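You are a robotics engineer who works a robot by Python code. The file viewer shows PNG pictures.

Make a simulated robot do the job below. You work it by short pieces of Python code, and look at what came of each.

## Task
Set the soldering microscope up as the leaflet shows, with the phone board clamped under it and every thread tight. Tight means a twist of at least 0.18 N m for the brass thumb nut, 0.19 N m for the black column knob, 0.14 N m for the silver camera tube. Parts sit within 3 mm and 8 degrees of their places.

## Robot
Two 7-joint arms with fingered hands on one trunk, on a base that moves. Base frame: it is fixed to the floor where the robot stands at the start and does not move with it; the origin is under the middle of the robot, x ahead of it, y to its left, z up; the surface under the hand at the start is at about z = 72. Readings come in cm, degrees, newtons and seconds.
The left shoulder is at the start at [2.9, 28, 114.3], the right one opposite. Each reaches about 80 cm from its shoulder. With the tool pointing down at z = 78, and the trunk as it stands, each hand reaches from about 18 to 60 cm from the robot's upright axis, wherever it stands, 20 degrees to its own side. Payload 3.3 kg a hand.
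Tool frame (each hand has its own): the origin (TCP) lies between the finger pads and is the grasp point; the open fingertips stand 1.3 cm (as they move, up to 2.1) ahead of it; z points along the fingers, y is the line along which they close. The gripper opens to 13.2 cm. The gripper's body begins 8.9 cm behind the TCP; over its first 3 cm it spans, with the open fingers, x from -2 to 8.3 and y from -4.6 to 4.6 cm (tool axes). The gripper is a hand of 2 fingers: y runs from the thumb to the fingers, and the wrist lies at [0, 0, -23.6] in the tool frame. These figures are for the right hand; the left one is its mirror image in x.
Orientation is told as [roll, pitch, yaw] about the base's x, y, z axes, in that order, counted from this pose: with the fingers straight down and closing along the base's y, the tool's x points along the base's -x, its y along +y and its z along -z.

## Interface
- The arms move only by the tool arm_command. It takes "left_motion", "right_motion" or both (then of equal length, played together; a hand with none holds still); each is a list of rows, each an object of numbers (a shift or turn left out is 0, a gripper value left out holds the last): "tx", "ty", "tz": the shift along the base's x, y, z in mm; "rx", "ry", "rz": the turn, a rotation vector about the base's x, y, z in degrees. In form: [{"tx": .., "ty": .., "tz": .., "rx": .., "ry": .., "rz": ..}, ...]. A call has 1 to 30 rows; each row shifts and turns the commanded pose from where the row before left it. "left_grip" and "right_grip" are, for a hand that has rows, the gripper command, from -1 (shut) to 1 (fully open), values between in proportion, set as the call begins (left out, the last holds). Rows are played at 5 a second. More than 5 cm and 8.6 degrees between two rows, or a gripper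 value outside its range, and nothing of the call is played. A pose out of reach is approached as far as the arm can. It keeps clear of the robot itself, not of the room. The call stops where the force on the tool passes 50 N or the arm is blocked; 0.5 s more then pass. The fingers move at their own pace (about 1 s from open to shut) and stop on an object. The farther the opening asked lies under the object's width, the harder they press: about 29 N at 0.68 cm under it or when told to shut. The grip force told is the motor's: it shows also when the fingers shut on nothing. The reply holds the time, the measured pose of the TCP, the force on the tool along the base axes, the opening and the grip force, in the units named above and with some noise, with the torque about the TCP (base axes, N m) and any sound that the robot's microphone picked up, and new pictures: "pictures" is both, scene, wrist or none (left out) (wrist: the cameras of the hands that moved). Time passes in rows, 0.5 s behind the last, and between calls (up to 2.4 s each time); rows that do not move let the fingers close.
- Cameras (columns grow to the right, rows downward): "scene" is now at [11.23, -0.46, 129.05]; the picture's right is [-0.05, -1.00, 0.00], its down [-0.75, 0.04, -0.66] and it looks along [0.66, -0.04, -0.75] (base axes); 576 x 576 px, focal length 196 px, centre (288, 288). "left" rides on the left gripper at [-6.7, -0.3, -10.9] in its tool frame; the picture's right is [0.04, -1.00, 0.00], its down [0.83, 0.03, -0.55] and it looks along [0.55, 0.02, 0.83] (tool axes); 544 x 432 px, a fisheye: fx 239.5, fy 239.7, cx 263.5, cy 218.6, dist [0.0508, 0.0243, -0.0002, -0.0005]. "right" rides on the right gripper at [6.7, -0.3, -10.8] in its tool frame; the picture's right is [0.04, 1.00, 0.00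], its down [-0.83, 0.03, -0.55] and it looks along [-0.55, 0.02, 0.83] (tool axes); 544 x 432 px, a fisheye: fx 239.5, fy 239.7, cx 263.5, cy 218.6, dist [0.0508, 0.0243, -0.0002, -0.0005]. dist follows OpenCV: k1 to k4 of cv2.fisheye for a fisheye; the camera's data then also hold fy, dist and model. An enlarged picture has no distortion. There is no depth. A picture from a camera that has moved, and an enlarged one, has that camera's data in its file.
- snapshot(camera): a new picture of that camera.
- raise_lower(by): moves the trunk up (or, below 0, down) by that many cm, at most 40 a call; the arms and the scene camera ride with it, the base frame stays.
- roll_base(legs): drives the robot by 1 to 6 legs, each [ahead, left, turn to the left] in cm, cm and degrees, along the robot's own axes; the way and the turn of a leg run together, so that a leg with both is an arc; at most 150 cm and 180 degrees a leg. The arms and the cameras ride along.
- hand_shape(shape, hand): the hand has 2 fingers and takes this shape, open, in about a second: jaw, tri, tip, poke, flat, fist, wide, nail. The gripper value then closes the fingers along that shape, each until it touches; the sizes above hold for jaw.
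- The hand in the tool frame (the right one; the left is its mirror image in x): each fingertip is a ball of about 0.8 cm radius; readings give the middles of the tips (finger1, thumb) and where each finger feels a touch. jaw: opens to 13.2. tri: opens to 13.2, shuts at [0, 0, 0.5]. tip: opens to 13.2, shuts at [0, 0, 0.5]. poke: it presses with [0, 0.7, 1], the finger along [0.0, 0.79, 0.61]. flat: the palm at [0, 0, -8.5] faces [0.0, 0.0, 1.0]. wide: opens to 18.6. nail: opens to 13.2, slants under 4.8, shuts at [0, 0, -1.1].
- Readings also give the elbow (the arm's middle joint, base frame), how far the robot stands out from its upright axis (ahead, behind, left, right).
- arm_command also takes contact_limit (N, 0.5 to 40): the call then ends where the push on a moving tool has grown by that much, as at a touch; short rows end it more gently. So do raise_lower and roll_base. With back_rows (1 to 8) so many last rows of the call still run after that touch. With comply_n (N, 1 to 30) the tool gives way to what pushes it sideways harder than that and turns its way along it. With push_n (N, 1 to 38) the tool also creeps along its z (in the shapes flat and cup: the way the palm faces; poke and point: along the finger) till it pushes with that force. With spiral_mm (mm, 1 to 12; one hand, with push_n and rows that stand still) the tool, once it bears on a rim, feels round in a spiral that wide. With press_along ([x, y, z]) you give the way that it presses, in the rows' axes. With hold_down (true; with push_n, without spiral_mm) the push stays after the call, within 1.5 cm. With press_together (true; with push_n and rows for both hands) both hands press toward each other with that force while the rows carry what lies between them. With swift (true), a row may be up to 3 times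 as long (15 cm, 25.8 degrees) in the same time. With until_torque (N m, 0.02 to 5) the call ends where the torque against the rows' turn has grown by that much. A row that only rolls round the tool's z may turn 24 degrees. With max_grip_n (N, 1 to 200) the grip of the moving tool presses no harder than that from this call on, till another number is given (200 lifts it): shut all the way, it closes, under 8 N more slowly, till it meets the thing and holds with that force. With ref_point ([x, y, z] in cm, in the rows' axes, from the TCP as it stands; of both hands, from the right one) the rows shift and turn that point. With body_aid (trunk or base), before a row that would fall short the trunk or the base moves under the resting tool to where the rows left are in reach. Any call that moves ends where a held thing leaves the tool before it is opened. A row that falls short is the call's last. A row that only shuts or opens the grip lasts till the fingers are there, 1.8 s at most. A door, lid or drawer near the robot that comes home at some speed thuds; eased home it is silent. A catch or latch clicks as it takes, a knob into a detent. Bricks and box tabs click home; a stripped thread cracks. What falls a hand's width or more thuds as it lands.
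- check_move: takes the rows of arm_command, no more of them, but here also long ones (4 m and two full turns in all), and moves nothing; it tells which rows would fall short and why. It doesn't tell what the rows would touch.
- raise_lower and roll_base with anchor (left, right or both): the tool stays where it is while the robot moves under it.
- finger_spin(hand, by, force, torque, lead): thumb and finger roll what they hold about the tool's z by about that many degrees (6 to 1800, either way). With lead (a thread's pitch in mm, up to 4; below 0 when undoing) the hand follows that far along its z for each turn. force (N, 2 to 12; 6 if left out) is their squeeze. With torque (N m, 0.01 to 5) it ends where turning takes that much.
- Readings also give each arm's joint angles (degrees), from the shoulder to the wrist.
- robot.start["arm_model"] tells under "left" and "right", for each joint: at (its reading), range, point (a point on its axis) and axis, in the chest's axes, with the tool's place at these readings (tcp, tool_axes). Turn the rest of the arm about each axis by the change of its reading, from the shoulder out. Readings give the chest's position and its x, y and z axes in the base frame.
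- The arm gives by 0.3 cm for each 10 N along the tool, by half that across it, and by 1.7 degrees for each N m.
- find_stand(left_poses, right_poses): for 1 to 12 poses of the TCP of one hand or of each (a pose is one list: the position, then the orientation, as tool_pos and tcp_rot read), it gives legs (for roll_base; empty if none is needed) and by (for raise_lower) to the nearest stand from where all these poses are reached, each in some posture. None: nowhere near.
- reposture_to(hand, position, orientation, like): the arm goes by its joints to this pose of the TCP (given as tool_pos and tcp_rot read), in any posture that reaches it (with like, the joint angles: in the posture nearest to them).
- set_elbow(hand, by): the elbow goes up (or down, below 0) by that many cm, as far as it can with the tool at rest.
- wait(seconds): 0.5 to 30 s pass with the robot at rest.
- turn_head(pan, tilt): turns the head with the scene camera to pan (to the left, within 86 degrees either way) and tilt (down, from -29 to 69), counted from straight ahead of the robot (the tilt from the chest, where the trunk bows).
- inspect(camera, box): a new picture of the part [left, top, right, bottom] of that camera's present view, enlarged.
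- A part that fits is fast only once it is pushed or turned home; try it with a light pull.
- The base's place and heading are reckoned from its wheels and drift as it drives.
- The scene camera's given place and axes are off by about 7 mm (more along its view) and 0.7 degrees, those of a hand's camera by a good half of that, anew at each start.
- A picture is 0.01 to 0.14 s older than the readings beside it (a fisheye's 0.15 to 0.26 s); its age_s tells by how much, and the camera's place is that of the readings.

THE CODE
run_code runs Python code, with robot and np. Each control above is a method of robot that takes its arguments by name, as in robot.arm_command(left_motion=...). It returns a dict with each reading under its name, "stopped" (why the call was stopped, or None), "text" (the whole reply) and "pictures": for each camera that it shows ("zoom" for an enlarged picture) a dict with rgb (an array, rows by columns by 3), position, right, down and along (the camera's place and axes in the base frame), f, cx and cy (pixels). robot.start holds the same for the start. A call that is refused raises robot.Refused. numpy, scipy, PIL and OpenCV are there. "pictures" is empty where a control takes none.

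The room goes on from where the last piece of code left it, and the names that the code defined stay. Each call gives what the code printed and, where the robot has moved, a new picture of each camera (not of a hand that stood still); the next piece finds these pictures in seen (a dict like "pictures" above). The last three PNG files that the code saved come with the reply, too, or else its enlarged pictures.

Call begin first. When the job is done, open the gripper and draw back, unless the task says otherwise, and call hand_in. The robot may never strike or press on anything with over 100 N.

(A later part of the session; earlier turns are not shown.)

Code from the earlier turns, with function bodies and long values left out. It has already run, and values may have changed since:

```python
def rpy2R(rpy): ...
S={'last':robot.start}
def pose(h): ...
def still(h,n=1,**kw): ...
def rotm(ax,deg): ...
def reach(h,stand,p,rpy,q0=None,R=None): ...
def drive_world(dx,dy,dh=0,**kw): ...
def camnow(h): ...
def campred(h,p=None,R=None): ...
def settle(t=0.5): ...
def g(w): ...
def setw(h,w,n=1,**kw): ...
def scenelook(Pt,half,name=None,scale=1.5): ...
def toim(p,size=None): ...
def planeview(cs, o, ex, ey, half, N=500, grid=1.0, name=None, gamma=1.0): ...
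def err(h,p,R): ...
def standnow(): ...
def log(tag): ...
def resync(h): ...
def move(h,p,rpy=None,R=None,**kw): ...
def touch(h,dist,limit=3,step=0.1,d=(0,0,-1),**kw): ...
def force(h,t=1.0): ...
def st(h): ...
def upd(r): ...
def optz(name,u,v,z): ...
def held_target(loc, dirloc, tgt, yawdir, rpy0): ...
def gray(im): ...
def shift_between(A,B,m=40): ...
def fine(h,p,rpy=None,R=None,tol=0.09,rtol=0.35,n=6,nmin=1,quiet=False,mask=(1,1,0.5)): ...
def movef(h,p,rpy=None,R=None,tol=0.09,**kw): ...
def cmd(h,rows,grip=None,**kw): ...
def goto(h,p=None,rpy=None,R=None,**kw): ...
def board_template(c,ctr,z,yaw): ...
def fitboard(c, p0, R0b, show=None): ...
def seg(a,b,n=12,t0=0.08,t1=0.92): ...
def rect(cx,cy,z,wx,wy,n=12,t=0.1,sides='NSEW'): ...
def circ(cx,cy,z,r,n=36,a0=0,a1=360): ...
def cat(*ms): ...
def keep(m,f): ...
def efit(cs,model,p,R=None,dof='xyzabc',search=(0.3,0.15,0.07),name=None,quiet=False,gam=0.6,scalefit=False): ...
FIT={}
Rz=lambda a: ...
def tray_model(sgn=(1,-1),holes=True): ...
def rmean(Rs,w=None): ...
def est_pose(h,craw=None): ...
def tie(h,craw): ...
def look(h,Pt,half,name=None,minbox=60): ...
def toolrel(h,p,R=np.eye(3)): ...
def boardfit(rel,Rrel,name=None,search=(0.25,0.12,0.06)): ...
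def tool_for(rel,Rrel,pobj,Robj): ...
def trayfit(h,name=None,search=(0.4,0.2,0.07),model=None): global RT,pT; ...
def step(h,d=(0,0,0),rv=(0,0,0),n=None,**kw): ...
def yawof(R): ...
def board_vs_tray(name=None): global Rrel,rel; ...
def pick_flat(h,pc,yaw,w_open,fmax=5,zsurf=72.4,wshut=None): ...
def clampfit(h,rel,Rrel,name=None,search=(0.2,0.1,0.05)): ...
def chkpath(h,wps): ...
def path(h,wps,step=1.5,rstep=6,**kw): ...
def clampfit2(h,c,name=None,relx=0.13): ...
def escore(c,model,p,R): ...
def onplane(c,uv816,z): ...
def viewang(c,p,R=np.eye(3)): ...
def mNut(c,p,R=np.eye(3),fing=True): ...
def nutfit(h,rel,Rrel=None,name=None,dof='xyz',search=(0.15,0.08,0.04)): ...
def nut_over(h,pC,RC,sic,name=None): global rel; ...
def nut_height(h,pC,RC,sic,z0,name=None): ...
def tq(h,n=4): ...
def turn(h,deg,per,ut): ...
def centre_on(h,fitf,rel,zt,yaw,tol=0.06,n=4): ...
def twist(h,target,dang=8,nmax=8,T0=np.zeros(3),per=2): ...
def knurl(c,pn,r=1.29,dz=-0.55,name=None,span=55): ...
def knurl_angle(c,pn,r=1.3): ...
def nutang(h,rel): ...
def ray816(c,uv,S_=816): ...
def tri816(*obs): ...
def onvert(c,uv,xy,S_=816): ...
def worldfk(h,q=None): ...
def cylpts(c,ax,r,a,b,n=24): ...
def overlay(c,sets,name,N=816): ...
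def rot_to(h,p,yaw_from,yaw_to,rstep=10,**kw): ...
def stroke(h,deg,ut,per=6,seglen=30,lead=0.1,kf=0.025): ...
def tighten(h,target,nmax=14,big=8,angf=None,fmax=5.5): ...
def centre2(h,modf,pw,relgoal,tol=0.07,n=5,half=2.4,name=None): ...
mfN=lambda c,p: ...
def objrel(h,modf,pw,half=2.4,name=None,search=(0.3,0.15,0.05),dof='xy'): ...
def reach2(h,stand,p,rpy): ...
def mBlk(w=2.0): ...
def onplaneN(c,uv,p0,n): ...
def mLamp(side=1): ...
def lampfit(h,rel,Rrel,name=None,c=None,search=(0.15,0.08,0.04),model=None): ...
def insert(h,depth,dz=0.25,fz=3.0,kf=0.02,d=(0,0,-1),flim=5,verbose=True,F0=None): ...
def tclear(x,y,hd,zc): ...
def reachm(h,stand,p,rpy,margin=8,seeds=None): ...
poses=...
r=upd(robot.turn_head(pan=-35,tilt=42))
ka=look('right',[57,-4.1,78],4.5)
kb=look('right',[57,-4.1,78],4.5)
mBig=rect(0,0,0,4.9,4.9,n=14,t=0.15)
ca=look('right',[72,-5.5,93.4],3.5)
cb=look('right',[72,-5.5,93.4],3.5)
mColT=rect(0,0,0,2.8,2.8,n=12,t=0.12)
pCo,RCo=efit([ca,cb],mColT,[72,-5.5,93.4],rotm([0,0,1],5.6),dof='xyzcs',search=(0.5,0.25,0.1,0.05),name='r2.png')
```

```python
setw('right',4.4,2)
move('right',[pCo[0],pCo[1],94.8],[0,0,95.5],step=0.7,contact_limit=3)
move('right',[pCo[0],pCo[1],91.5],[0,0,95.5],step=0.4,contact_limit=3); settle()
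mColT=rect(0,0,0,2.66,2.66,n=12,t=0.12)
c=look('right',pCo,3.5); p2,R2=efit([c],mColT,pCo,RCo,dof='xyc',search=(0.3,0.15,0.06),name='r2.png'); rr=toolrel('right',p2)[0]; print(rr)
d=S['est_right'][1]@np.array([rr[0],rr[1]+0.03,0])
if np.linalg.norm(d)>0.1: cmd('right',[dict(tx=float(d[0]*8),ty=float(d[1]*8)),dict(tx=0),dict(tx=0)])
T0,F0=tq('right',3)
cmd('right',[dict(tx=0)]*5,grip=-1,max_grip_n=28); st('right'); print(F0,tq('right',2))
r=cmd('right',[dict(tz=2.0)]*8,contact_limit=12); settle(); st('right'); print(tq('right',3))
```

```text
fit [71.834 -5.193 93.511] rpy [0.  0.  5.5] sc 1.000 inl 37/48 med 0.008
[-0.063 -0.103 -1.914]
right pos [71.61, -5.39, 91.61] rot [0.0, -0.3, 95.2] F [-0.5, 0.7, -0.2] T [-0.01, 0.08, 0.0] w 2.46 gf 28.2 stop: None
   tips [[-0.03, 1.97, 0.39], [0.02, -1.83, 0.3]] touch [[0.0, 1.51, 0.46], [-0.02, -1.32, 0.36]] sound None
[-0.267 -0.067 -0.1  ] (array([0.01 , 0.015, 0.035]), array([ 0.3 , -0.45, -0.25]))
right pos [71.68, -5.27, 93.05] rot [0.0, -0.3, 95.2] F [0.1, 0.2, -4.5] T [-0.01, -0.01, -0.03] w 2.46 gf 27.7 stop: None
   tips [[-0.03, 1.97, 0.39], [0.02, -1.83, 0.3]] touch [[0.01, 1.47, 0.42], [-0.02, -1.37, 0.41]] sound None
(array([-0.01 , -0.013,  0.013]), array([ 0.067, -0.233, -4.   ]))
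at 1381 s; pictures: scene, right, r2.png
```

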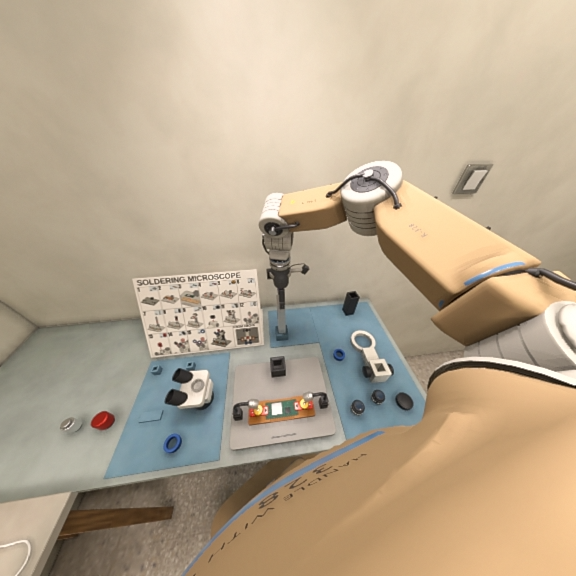

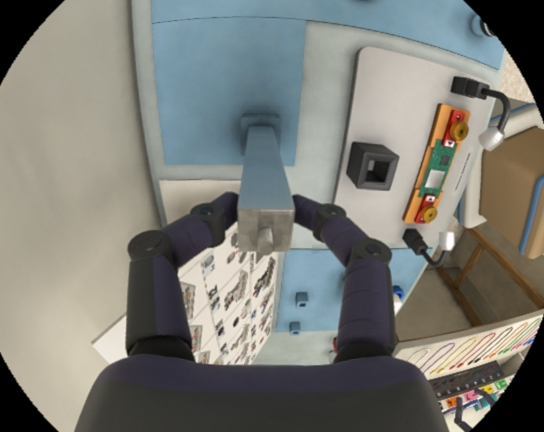

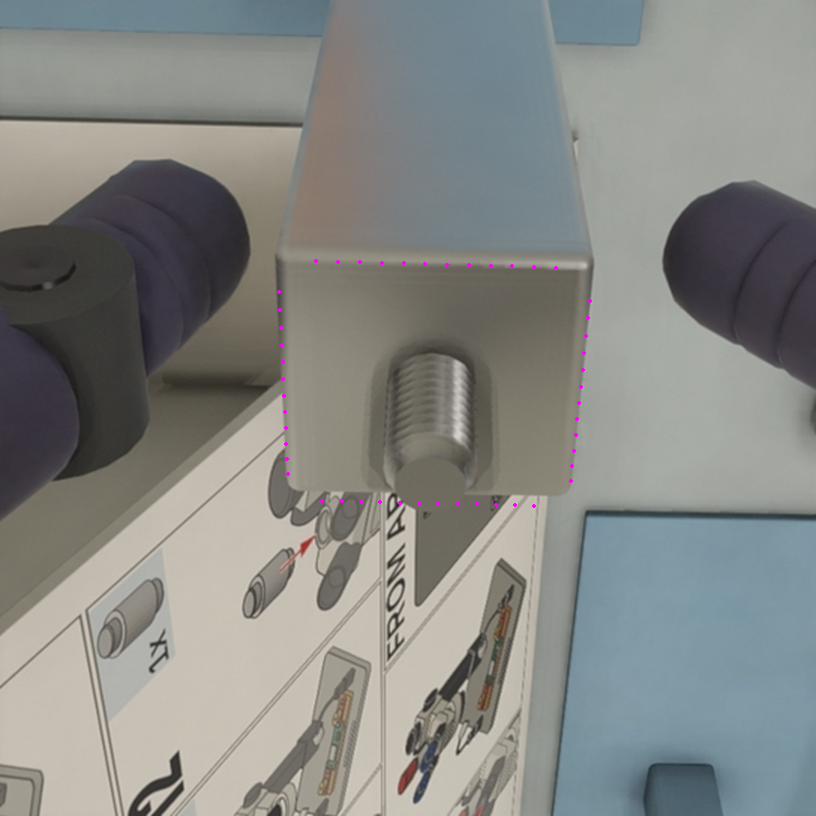

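```python
r=cmd('right',[dict(tz=2.5)]*12,contact_limit=6); assert not r['stopped']
move('right',[71.7,-5.3,100.0],step=0.6)
path('right',[([57.0,-3.9,100.0],[0,0,95.5])],step=0.8); settle(1.0); st('right')
p,R=pose('right')
c1=look('right',[56.8,-4.5,79],4.5,'r1.png'); c2=look('right',p+np.array([0,0,1.9]),3.5)
p2,R2=efit([c2],mColT,p+np.array([0,0,1.9]),RCo,dof='xyzc',search=(0.3,0.15,0.06),name='r2.png'); print(toolrel('right',p2)[0])
scenelook([56.8,-3.8,82],8,'s1.png',816/576);
```

```text
right pos [56.74, -3.83, 99.92] rot [0.0, -0.3, 95.2] F [0.0, -0.2, -4.9] T [-0.01, -0.01, 0.01] w 2.46 gf 28.4 stop: None
   tips [[-0.03, 1.97, 0.39], [0.02, -1.83, 0.3]] touch [[-0.02, 1.56, 0.37], [0.02, -1.31, 0.32]] sound None
fit [ 56.683  -3.845 101.999] rpy [0.   0.   5.67] sc 1.000 inl 39/48 med 0.002
[-0.026  0.221 -2.04 ]
at 1392 s; pictures: scene, right, r1.png, r2.png, s1.png
```

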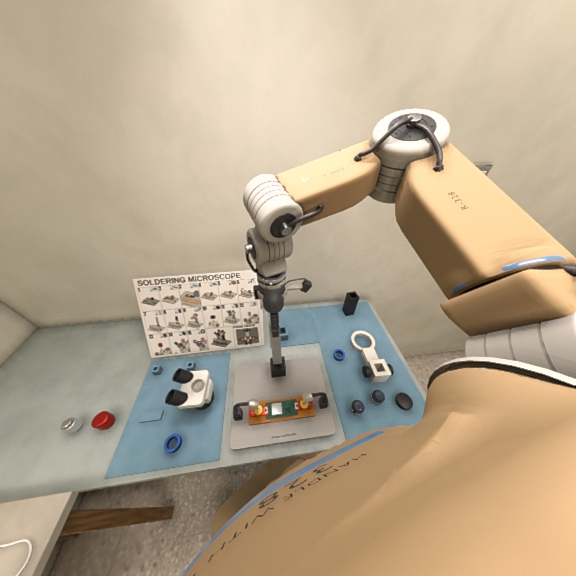

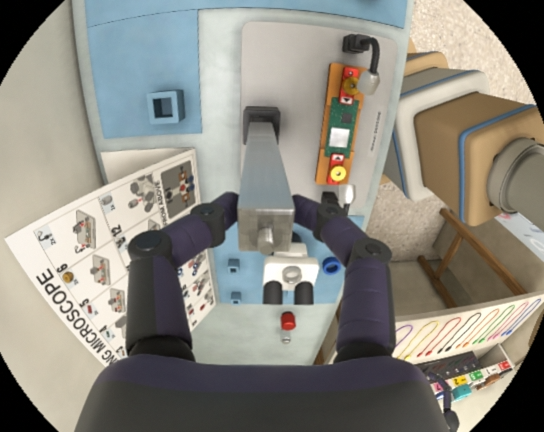

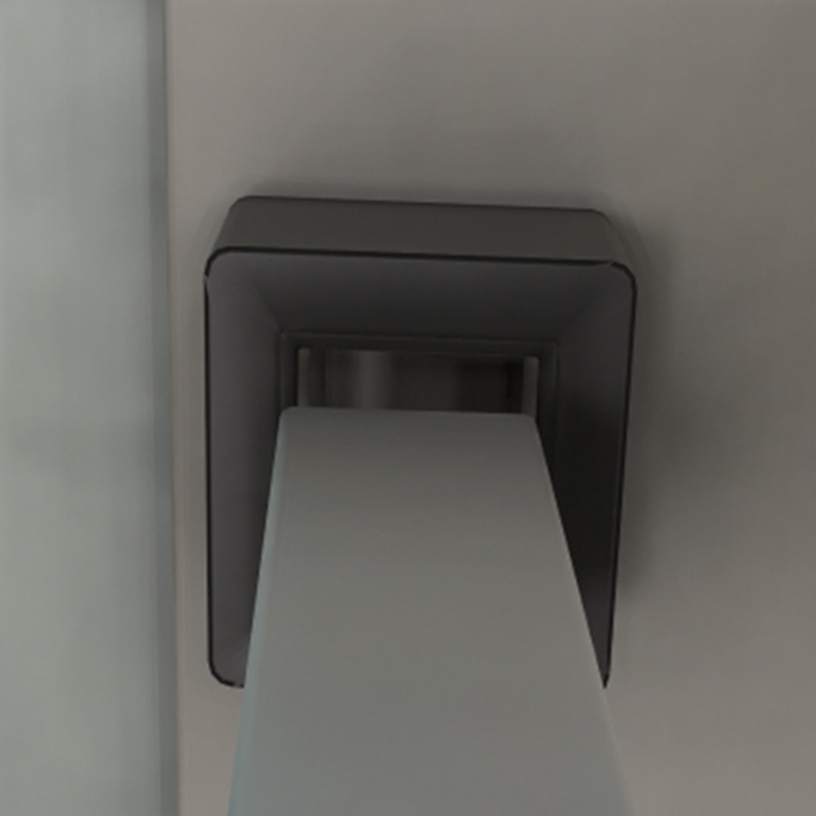

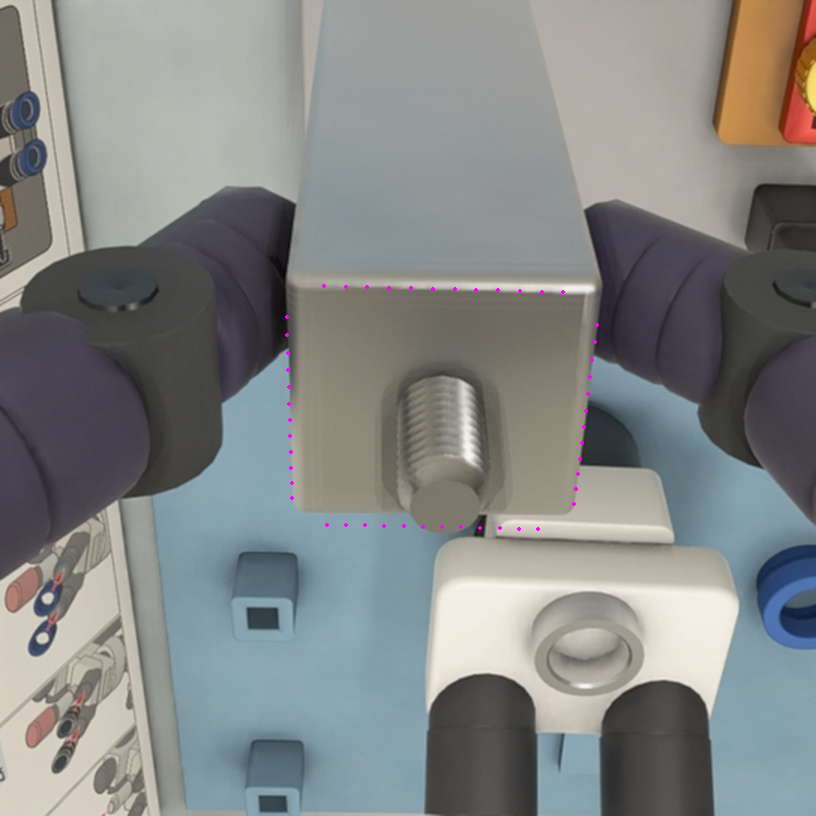

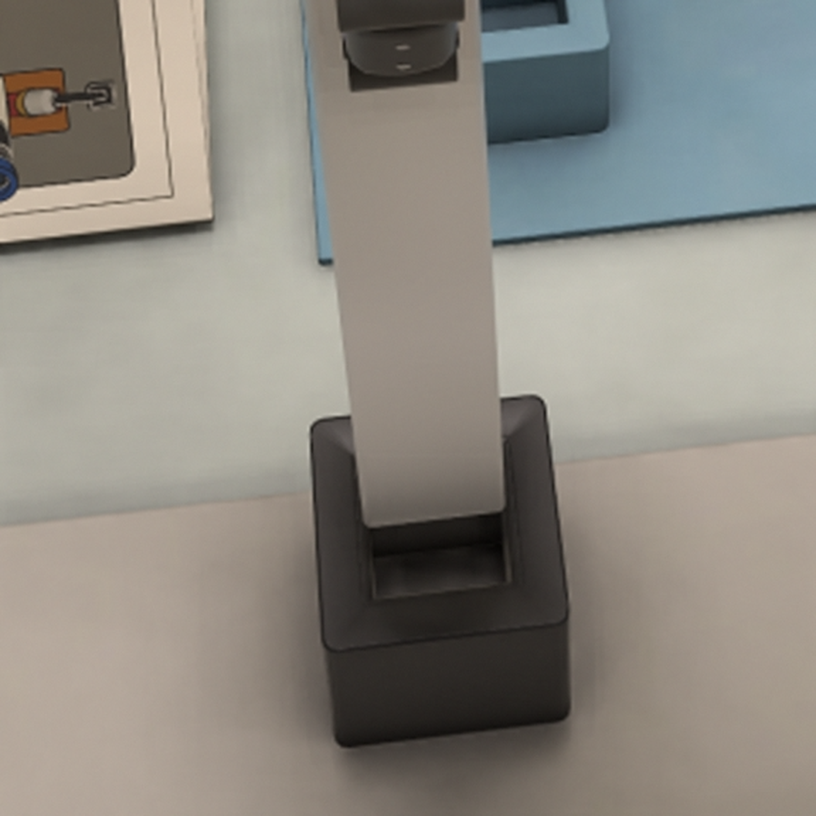

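```python
cmd('right',[dict(tx=-0.1,tz=-2.5)]*8,contact_limit=3); settle(); st('right')
c1=look('right',[56.8,-4.5,78.5],4.0,'r1.png'); scenelook([56.8,-3.8,79],5,'s1.png',816/576);
```

```text
right pos [56.73, -3.99, 97.98] rot [0.0, -0.3, 95.2] F [0.2, 0.3, -4.1] T [0.0, -0.02, 0.0] w 2.46 gf 28.2 stop: None
   tips [[-0.03, 1.97, 0.39], [0.02, -1.83, 0.3]] touch [[0.02, 1.53, 0.42], [-0.07, -1.31, 0.36]] sound None
at 1394 s; pictures: scene, right, r1.png, s1.png
```

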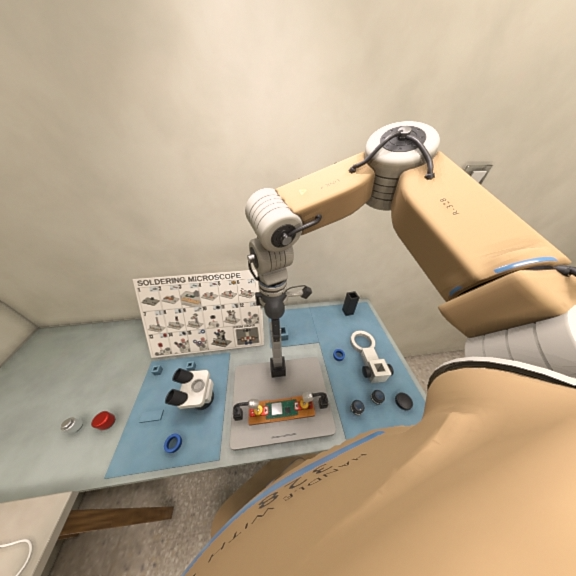

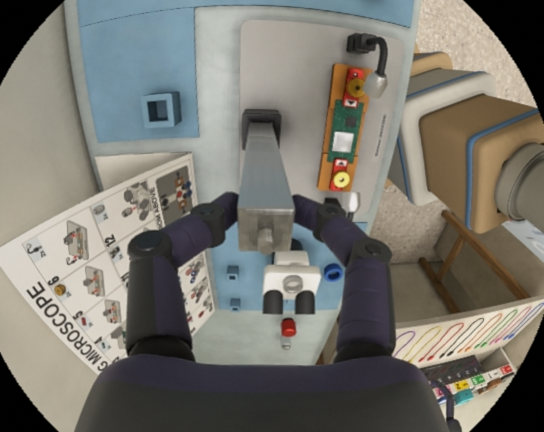

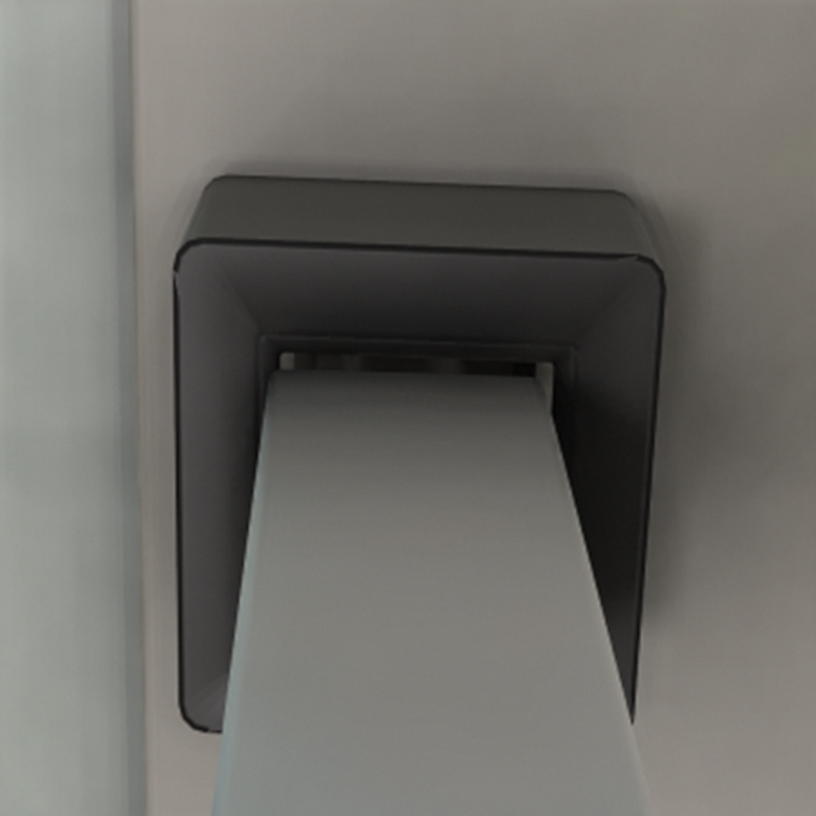

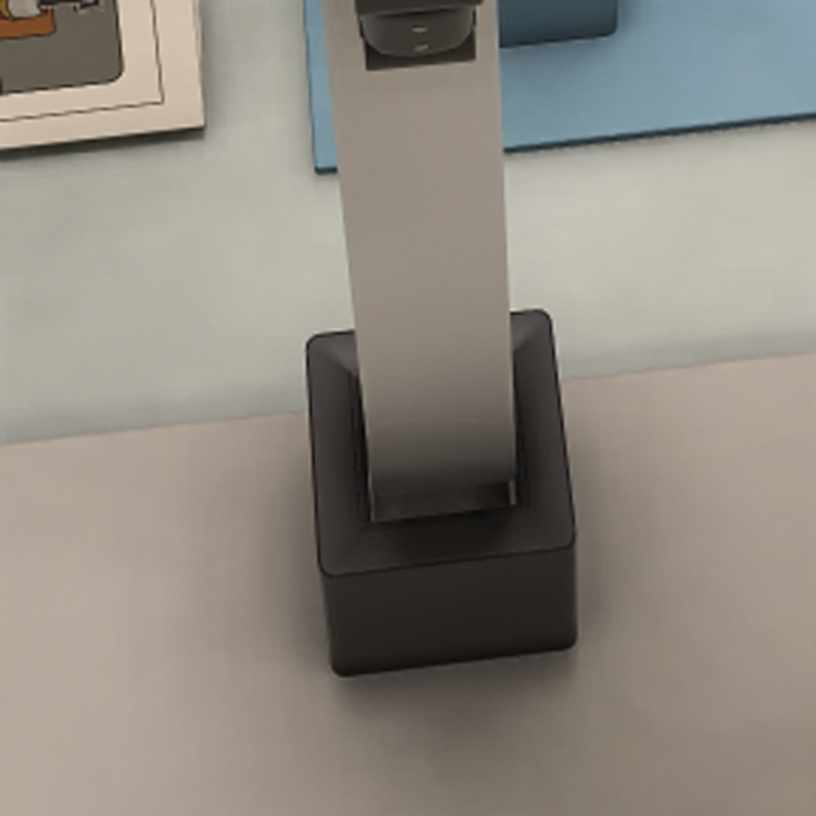

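```python
cmd('right',[dict(tx=-0.8,ty=0.3,tz=-1),dict(tx=0)])
s,F=insert('right',5.6,dz=0.35,fz=6.5,flim=7)
settle(); st('right'); c1=look('right',[56.8,-4.5,78.5],4.0,'r1.png'); scenelook([56.8,-3.8,79],5,'s1.png',816/576);
```

```text
s 0.34 F [ 0.2  1.2 -0.2] T [-0.02, -0.01, 0.0] 
  s 0.75 F [-0.2  1.  -1. ] T [0.0, 0.0, 0.01] 
  s 1.00 F [-0.2  1.   0. ] T [0.0, 0.01, 0.02] 
  s 1.38 F [ 0.  -0.6  0. ] T [-0.03, 0.01, 0.02] 
  s 1.69 F [ 0.4 -0.6  0. ] T [0.02, 0.0, 0.01] 
  s 1.94 F [ 0.2  0.6 -0.2] T [-0.02, 0.0, -0.03] 
  s 2.46 F [-1.  -0.4  0.4] T [-0.02, -0.02, 0.0] 
  s 2.78 F [ 0.2 -0.1  2.8] T [0.01, -0.01, 0.03] 
  s 3.06 F [0.8 0.6 2. ] T [0.03, -0.03, 0.0] 
  s 3.14 F [ 2.8 -0.6  7.6] T [-0.01, -0.01, 0.02] 
right pos [56.64, -3.67, 94.6] rot [-0.1, -0.3, 95.2] F [1.6, -1.0, 4.1] T [-0.01, -0.02, 0.02] w 2.34 gf 28.0 stop: None
   tips [[0.0, 1.7, 0.36], [-0.03, -1.74, 0.29]] touch [[0.06, 1.41, 0.35], [-0.04, -1.38, 0.29]] sound None
at 1405 s; pictures: scene, right, r1.png, s1.png
```

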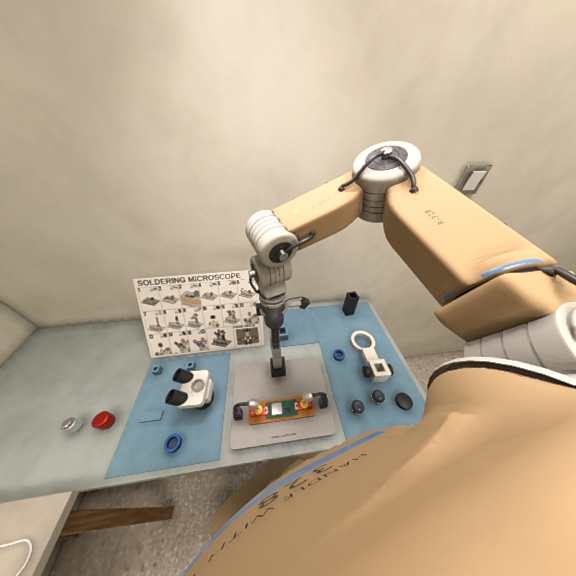

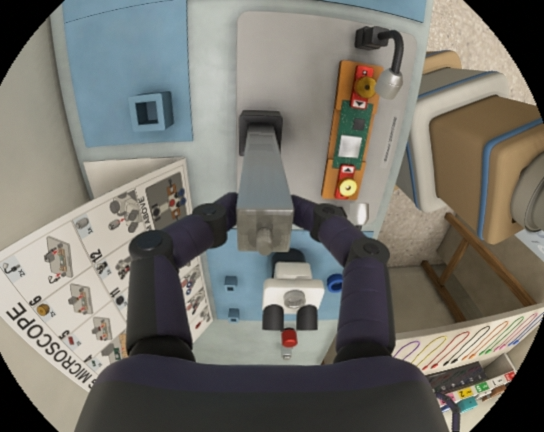

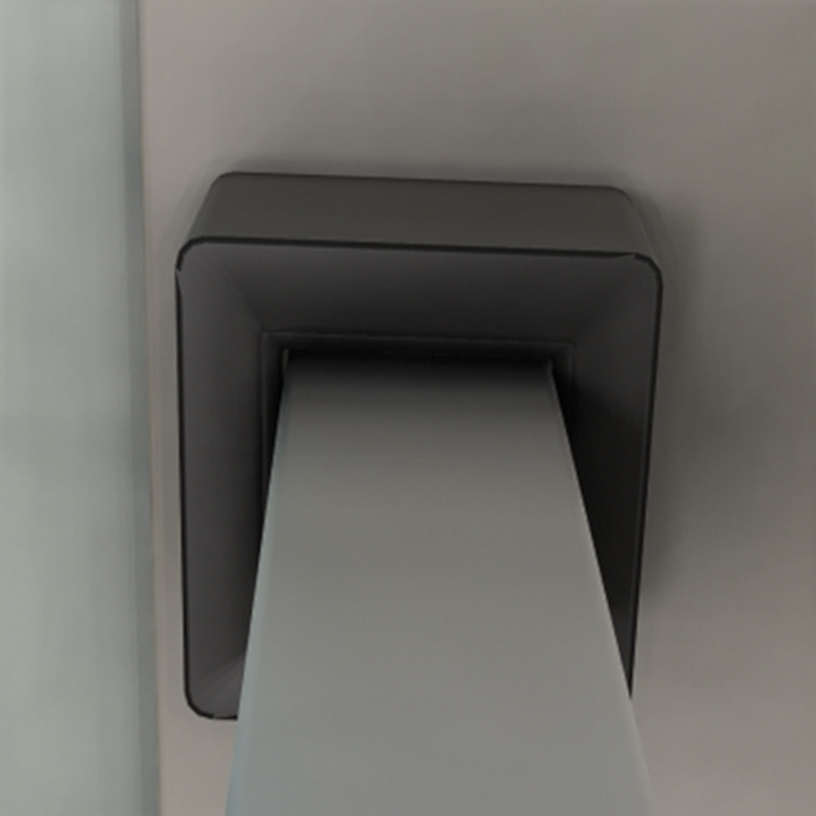

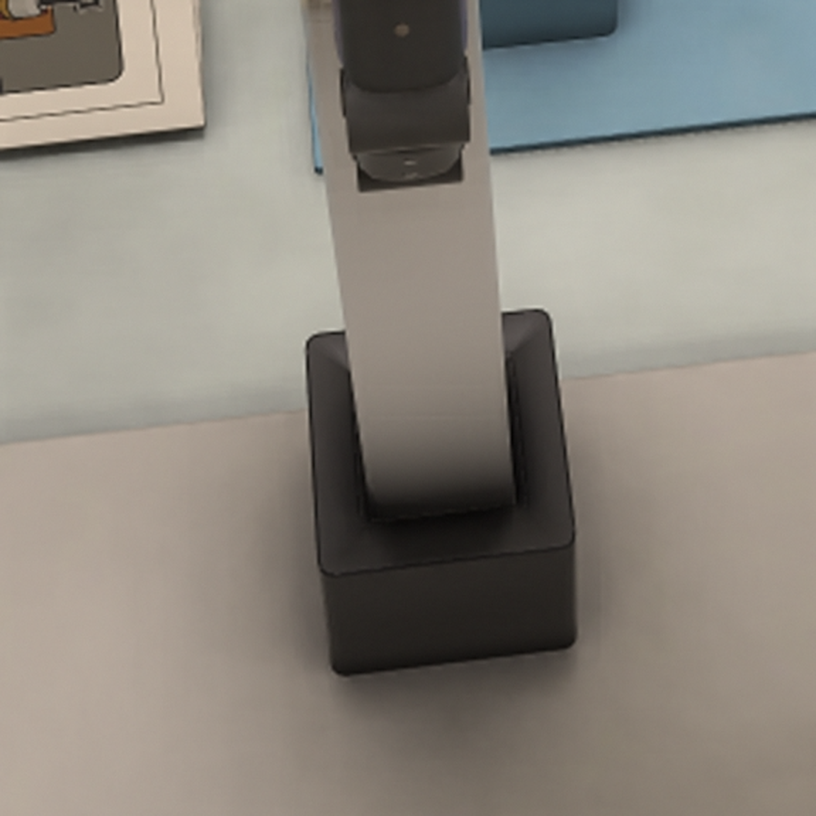

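```python
def insert2(h,depth,dz=0.2,fz=6.5,kf=0.06,F0=None,d=(0,0,-1),nmax=20,lat_th=0.5,latmax=0.15):
    d=np.array(d,float); d/=np.linalg.norm(d); p0=pose(h)[0].copy(); stuck=0
    for i in range(nmax):
        T,F=tq(h,2); F=F-F0; ax=-F@d; lat=F+d*ax; s=(pose(h)[0]-p0)@d
        print('  s %.2f'%s,'ax %.1f'%ax,'lat',lat.round(1),'p',pose(h)[0])
        if s>=depth: break
        if ax>fz and np.linalg.norm(lat)<1.2: break
        m=np.where(np.abs(lat)>lat_th,lat,0)*kf; m*=min(1,latmax/max(np.linalg.norm(m),1e-6))
        if ax<fz: m=m+d*dz
        cmd(h,[dict(tx=float(m[0]*5),ty=float(m[1]*5),tz=float(m[2]*5))]*2,contact_limit=8)
    return s,F
s,F=insert2('right',2.0,F0=np.array([0,0,-4.1]),fz=7.5)
```

```text
s 0.00 ax 8.2 lat [ 2.  -0.6  0. ] p [56.64 -3.67 94.6 ]
  s 0.40 ax -0.3 lat [ 0.  -0.4  0. ] p [56.71 -3.87 94.2 ]
  s 0.41 ax 0.6 lat [-0.1 -0.6  0. ] p [56.77 -3.86 94.19]
  s 0.76 ax 0.9 lat [0.8 0.5 0. ] p [56.86 -3.9  93.84]
  s 0.93 ax 0.2 lat [-0.4 -1.1  0. ] p [56.95 -3.78 93.67]
  s 1.34 ax 0.0 lat [-0.2 -0.8  0. ] p [57.   -4.04 93.26]
  s 1.41 ax 0.0 lat [-0.3  0.2  0. ] p [56.89 -4.12 93.19]
  s 1.59 ax -0.1 lat [-0.   0.8  0. ] p [57.08 -3.9  93.01]
  s 1.63 ax 2.9 lat [-0.2  0.2  0. ] p [56.92 -4.05 92.97]
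  s 1.66 ax 9.3 lat [0.4 0.2 0. ] p [56.8  -3.96 92.94]
at 1422 s; pictures: scene, right
```

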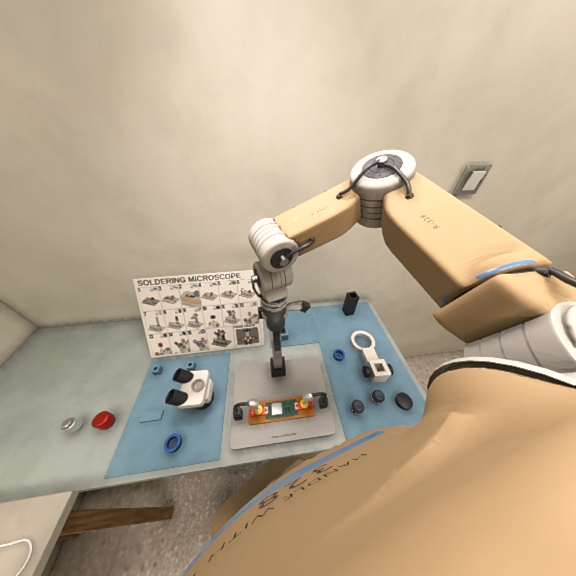

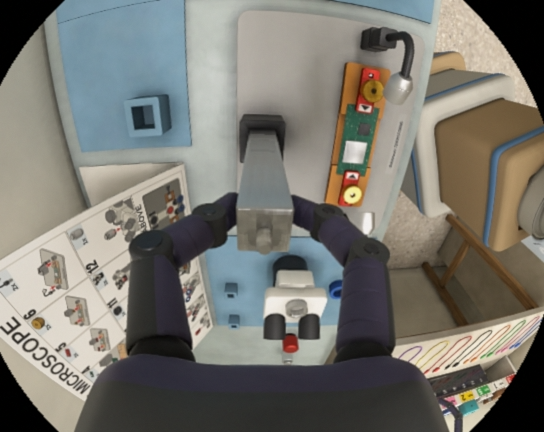

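```python
z0=pose('right')[0][2]; r=still('right',6,push_n=12); st('right'); print(z0-pose('right')[0][2])
step('right',(0,0,0.3),n=1); setw('right',4.6,3); st('right')
step('right',(0,0,6.0),n=10,contact_limit=3); settle(); ca=look('right',[56.8,-3.8,95],3.5)
move('right',[60,-7,99.5],[0,0,120],step=1.5); settle(); cb=look('right',[56.8,-3.8,95],3.5)
pCo,RCo=efit([ca,cb],mColT,[56.8,-3.8,94.9],rotm([0,0,1],5.6),dof='xyzc',search=(0.4,0.2,0.1,0.05),name='r2.png')
```

```text
right pos [56.92, -3.86, 93.09] rot [0.0, -0.3, 95.2] F [1.1, -0.1, 7.6] T [-0.01, 0.04, 0.03] w 2.32 gf 27.9 stop: None
   tips [[0.0, 1.7, 0.36], [-0.03, -1.74, 0.29]] touch [[-0.05, 1.51, 0.42], [0.05, -1.35, 0.31]] sound None
-0.15000000000000568
right pos [56.81, -3.95, 93.0] rot [0.0, -0.3, 95.2] F [-0.5, -0.2, 0.4] T [0.01, 0.0, 0.02] w 4.56 gf 0.1 stop: None
   tips [[0.0, 3.17, 0.41], [0.08, -3.11, 0.49]] touch None sound None
fit [56.949 -4.083 95.334] rpy [0.   0.   5.44] sc 1.000 inl 63/96 med 0.003
at 1432 s; pictures: scene, right, r2.png
```

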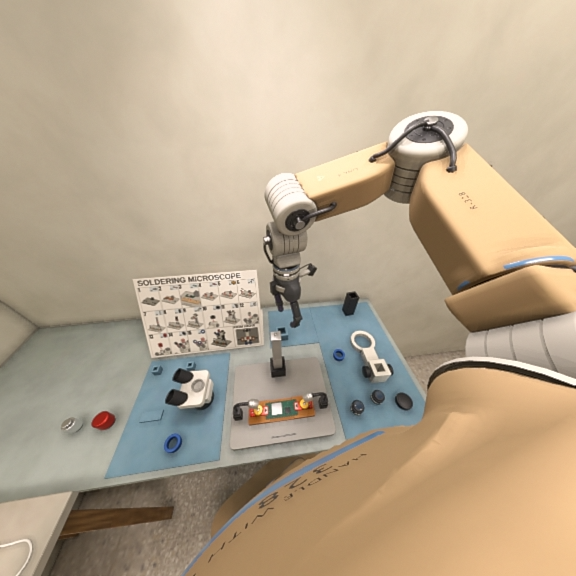

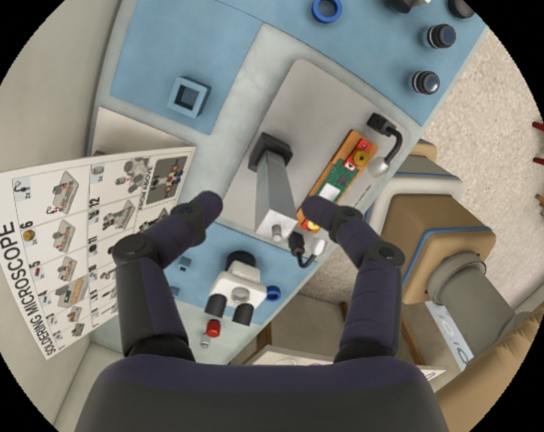

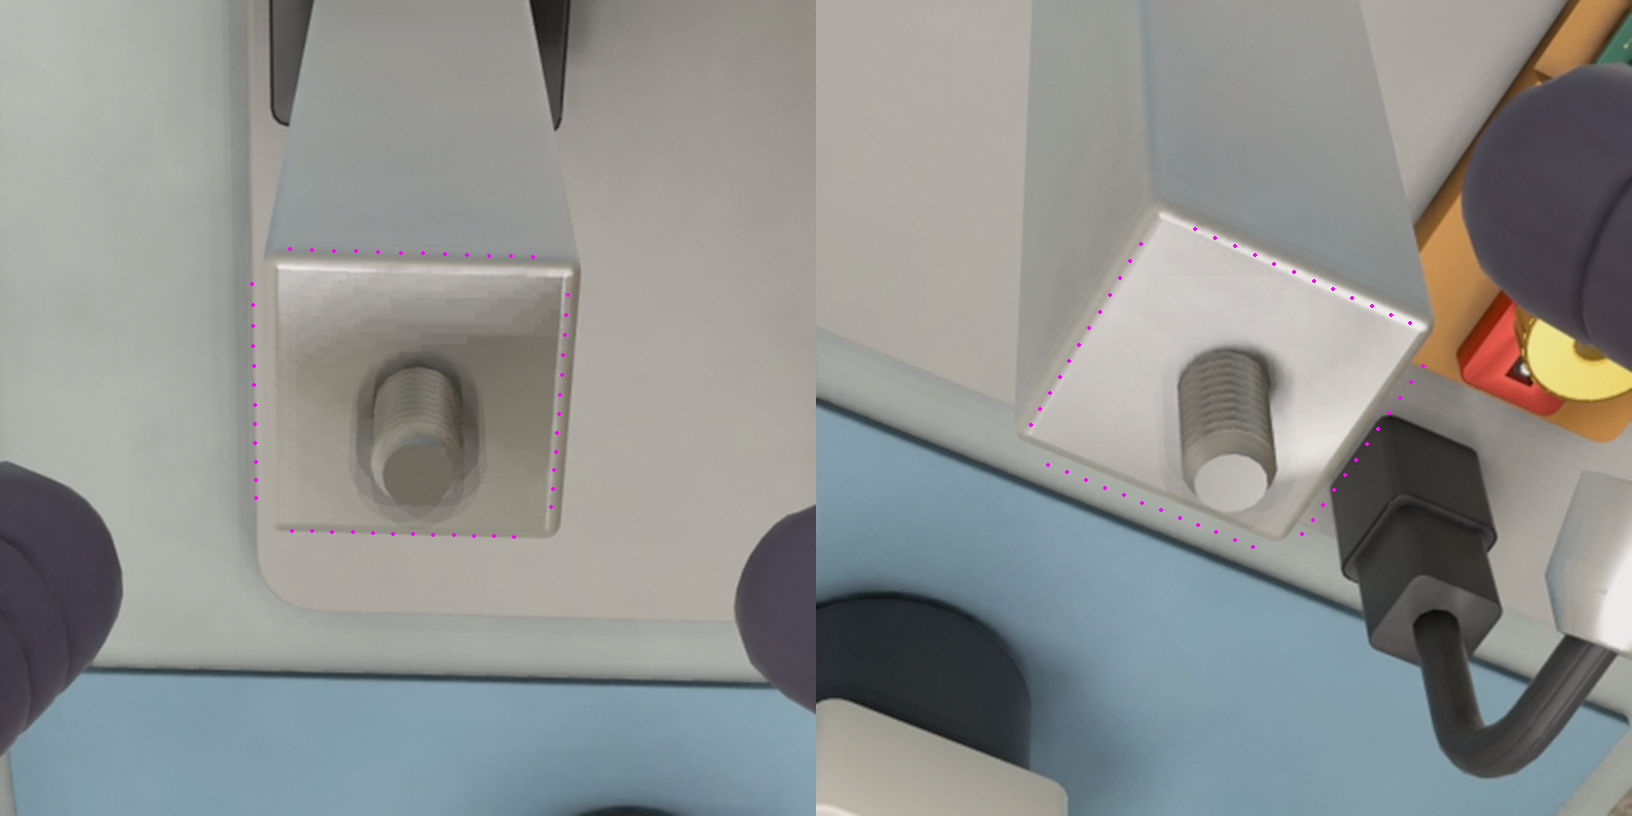

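```python
pStud,e=tri816((ca,(417,472)),(cb,(415,483))); print(pStud,e)
print(tri816((ca,(575,272)),(cb,(1428-816,325))),tri816((ca,(272,262)),(cb,(1156-816,208))))
path('right',[([66,-16,99],[0,0,150]),([74,-30,92],[0,0,190])],step=3,rstep=8); settle()
sa=look('right',[83.8,-36,80],7,'r1.png')
r=upd(robot.raise_lower(by=-3)); resync('left'); resync('right'); print(r['chest position'])
move('right',[78,-37,88],[0,0,192],step=1.5,contact_limit=3); settle()
sb=look('right',[83.8,-36,80],7,'r2.png'); print(S['last']['right_joint angles'])
```

```text
[56.83  -3.881 96.256] [0.018, 0.018]
(array([55.602, -5.223, 94.69 ]), [0.04, 0.04]) (array([58.235, -4.974, 94.711]), [0.031, 0.031])
[15.13, -7.34, 122.21]
[100.3, 63.8, -120.2, 60.7, -72.5, 14.2, -160.2]
at 1440 s; pictures: scene, right, left, r1.png, r2.png
```

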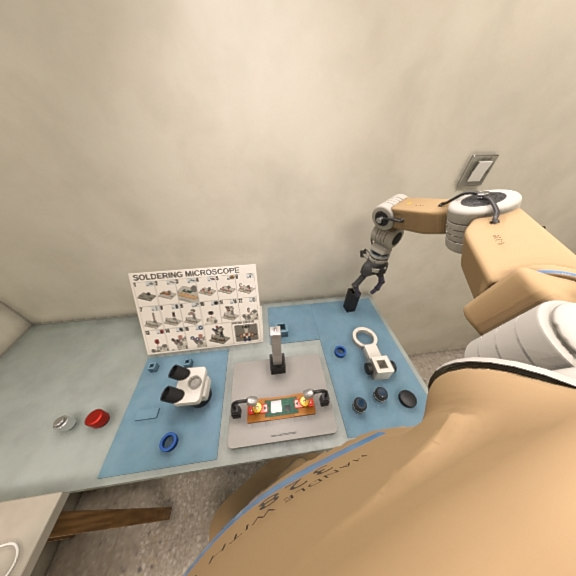

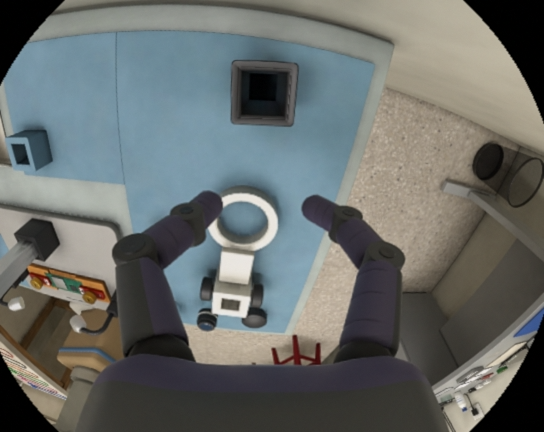

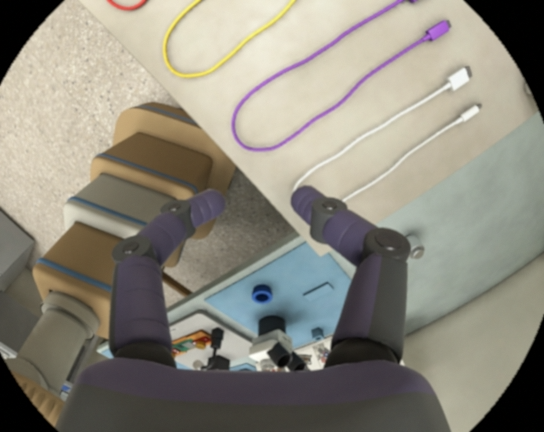

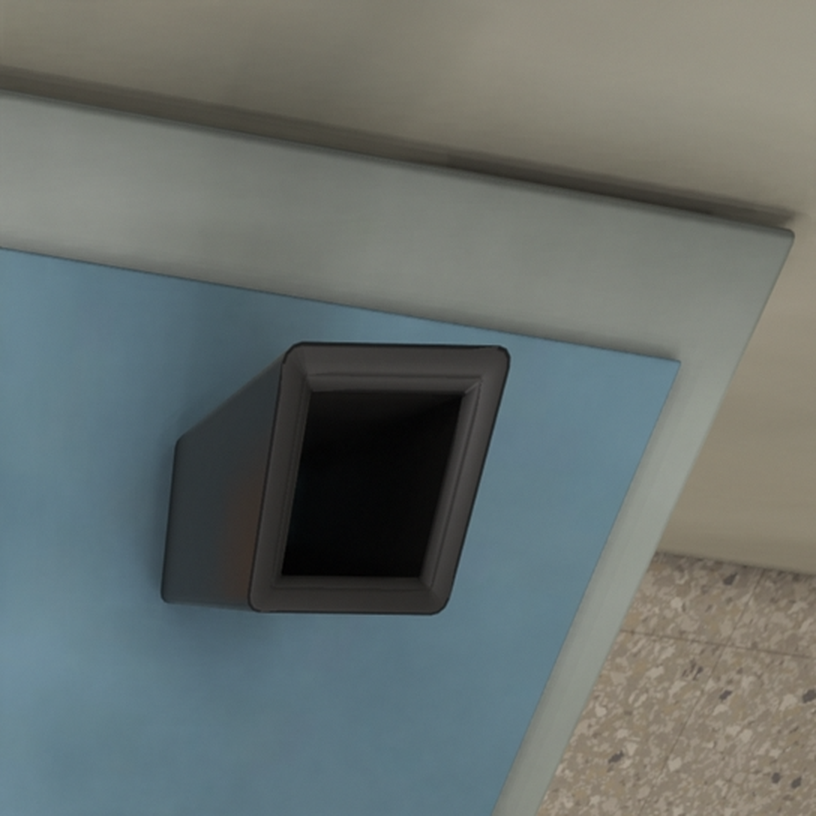

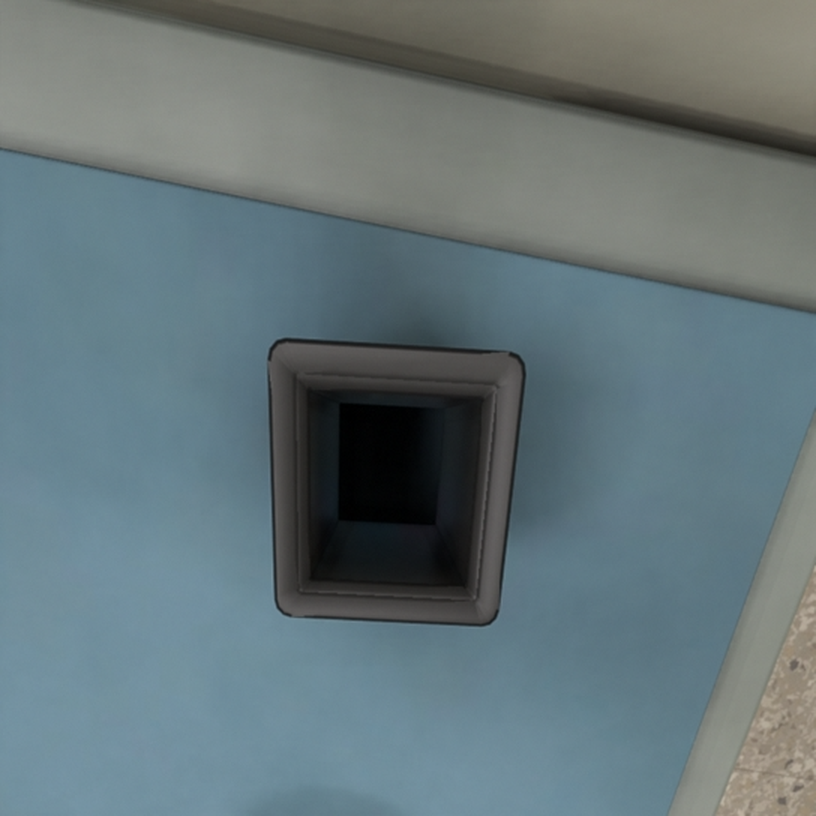

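```python
p0,e=tri816((sa,(375,483)),(sb,(394,485))); print(p0,e)
pSl,RSl=efit([sa,sb],rect(0,0,0,4.1,4.1,n=12,t=0.15),p0,rotm([0,0,1],12),dof='xyzcs',search=(0.3,0.15,0.06),name='r1.png'); wS=4.1*FIT['sc']; print(wS)
print([RSl.T@(onplane(sb,uv,pSl[2]-0.2)-pSl) for uv in [(310,391),(485,397),(309,580),(467,586)]])
def Rt_(yaw,tilt): return rpy2R([0,0,yaw])@rotm([0,1,0],tilt)
yS=180+yawof(RSl); print(yS)
stand=(14.2,-8.04,34,122.2)
for t in (20,30,40):
    print(t,reach2('right',stand,pSl+np.array([0,0,-1]),Rt_(yS,t)),[reach2('right',stand[:3]+(zc,),(56.8,-3.9,z),Rt_(185.5,t)) for zc,z in ((125,107),(125,87),(132,107),(132,87))])
```

```text
[ 83.968 -35.626  83.327] [0.044, 0.044]
fit [ 83.84 -35.6   83.36] rpy [ 0.    0.   11.63] sc 1.018 inl 72/96 med 0.005
4.174722599510478
[array([ 1.431,  1.416, -0.2  ]), array([ 1.488, -1.482, -0.2  ]), array([-1.443,  1.454, -0.2  ]), array([-1.409, -1.47 , -0.2  ])]
191.634859832217
20 ([92, 68, -127, 70, -39, 2, -150], 0.0) [([126, 19, -107, 123, -81, 11, -52], 0.0), ([92, 14, -118, 112, -76, -24, -53], 0.0), ([114, 17, -110, 123, -81, -2, -48], 0.0), ([82, 13, -122, 101, -68, -32, -61], 0.02)]
30 ([91, 75, -128, 82, -27, -10, -151], 0.01) [([129, 11, -110, 130, -81, 4, -39], 0.0), ([93, 4, -125, 115, -81, -31, -36], 0.0), ([117, 7, -116, 129, -81, -9, -33], 0.02), ([80, 5, -126, 102, -77, -41, -46], 0.0)]
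40 ([87, 79, -131, 89, -10, -20, -154], 0.02) [([132, 0, -115, 135, -81, -1, -24], 0.0), ([95, -13, -139, 115, -81, -31, -16], 0.01), ([120, -7, -124, 133, -81, -13, -17], 0.0), ([80, -10, -140, 100, -81, -41, -26], 0.0)]
at 1440 s; pictures: r1.png
```

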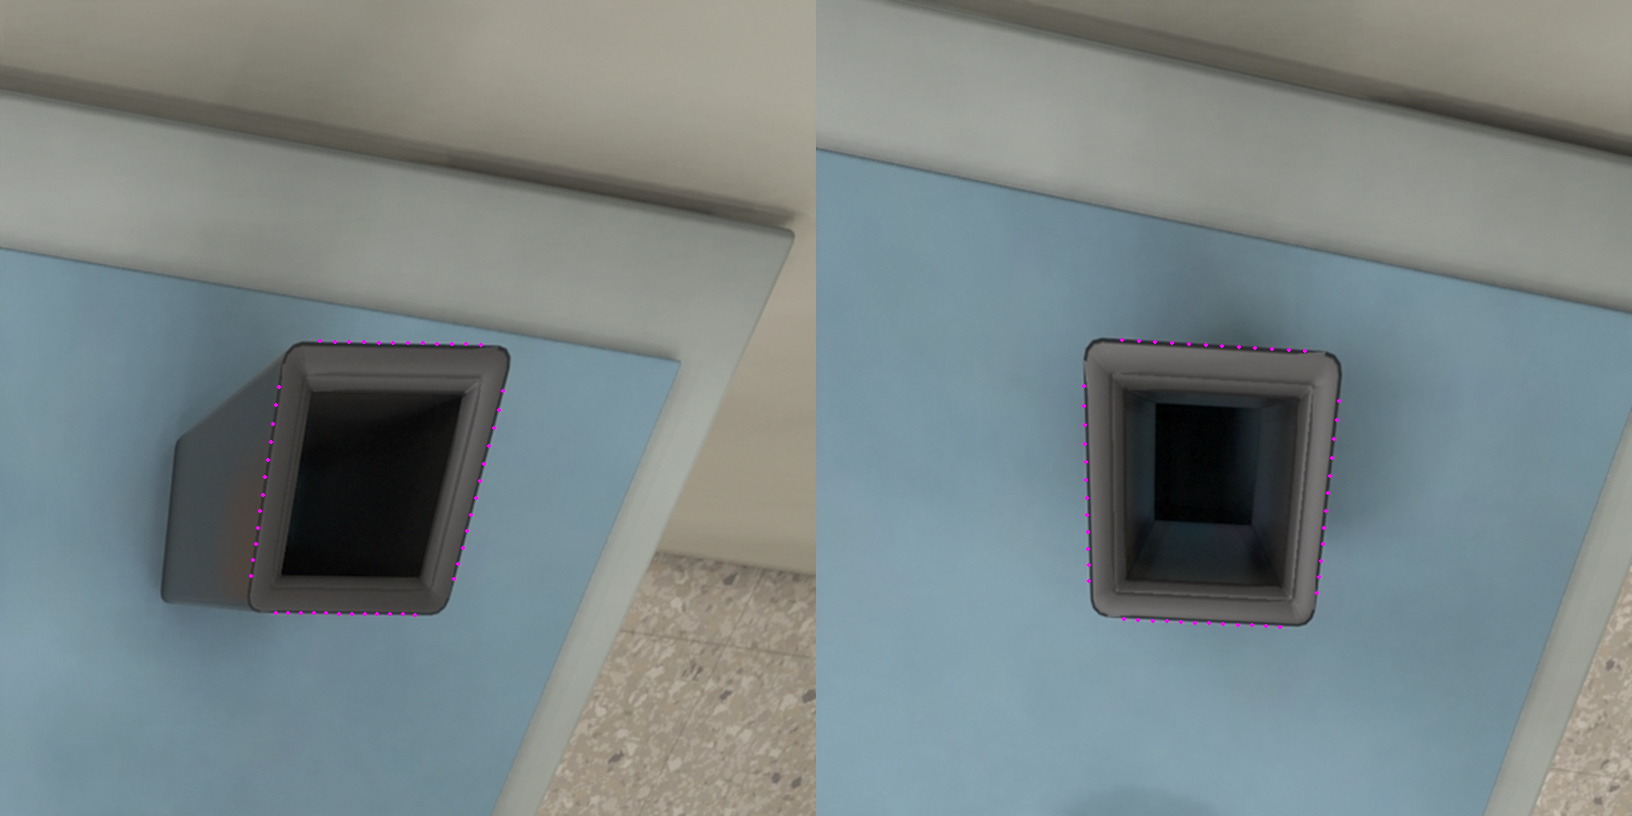

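```python
RG=Rt_(yS,25); ball=pSl+np.array([0,0,-1.3]); tcp=ball-RG[:,2]*0.42
setw('right',6.0,2)
path('right',[(tcp+np.array([0,0,5]),RG)],step=1.2,rstep=5,contact_limit=3)
path('right',[(tcp,RG)],step=0.5,contact_limit=2.5); settle(); st('right')
mSl=rect(0,0,0,wS,wS,n=12,t=0.15)
c=look('right',pSl,3.6); p2,R2=efit([c],mSl,pSl,RSl,dof='xyc',search=(0.3,0.15,0.06),name='r1.png'); 
p,R=c['tool']; d=p2+np.array([0,0,-1.3])-(p+R[:,2]*0.42); print('d',d)
if np.linalg.norm(d[:2])>0.1: cmd('right',[dict(tx=float(d[0]*8),ty=float(d[1]*8)),dict(tx=0),dict(tx=0)])
cmd('right',[dict(tx=0)]*5,grip=-1,max_grip_n=18); st('right')
r=cmd('right',[dict(tz=2.5)]*8,contact_limit=8); settle(); st('right'); print(tq('right',3))
c=look('right',p2+np.array([0,0,2]),3.6,'r2.png')
```

```text
right pos [83.62, -35.71, 82.41] rot [0.2, 24.8, -168.3] F [0.3, 0.5, -0.4] T [0.0, 0.0, -0.02] w 5.92 gf 0.1 stop: None
   tips [[0.03, 3.71, 0.4], [0.05, -3.8, 0.49]] touch None sound None
fit [ 83.964 -35.643  83.36 ] rpy [ 0.    0.   11.65] sc 1.000 inl 48/48 med 0.006
d [ 0.129 -0.065  0.   ]
right pos [83.62, -35.78, 82.46] rot [0.2, 24.8, -168.3] F [0.8, 0.3, 0.5] T [0.04, -0.02, 0.01] w 3.68 gf 19.0 stop: None
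   tips [[0.02, 2.7, 0.48], [0.02, -2.56, 0.51]] touch [[-0.02, 2.2, 0.5], [-0.04, -2.0, 0.54]] sound None
right pos [83.64, -35.82, 84.54] rot [0.2, 24.8, -168.3] F [0.6, -1.4, -1.6] T [-0.01, -0.05, 0.01] w 3.68 gf 18.4 stop: None
   tips [[0.02, 2.7, 0.48], [0.02, -2.56, 0.51]] touch [[0.0, 2.21, 0.41], [-0.05, -2.06, 0.49]] sound None
(array([ 0.01 ,  0.003, -0.01 ]), array([ 0.433, -0.3  , -1.067]))
at 1454 s; pictures: scene, right, r1.png, r2.png
```

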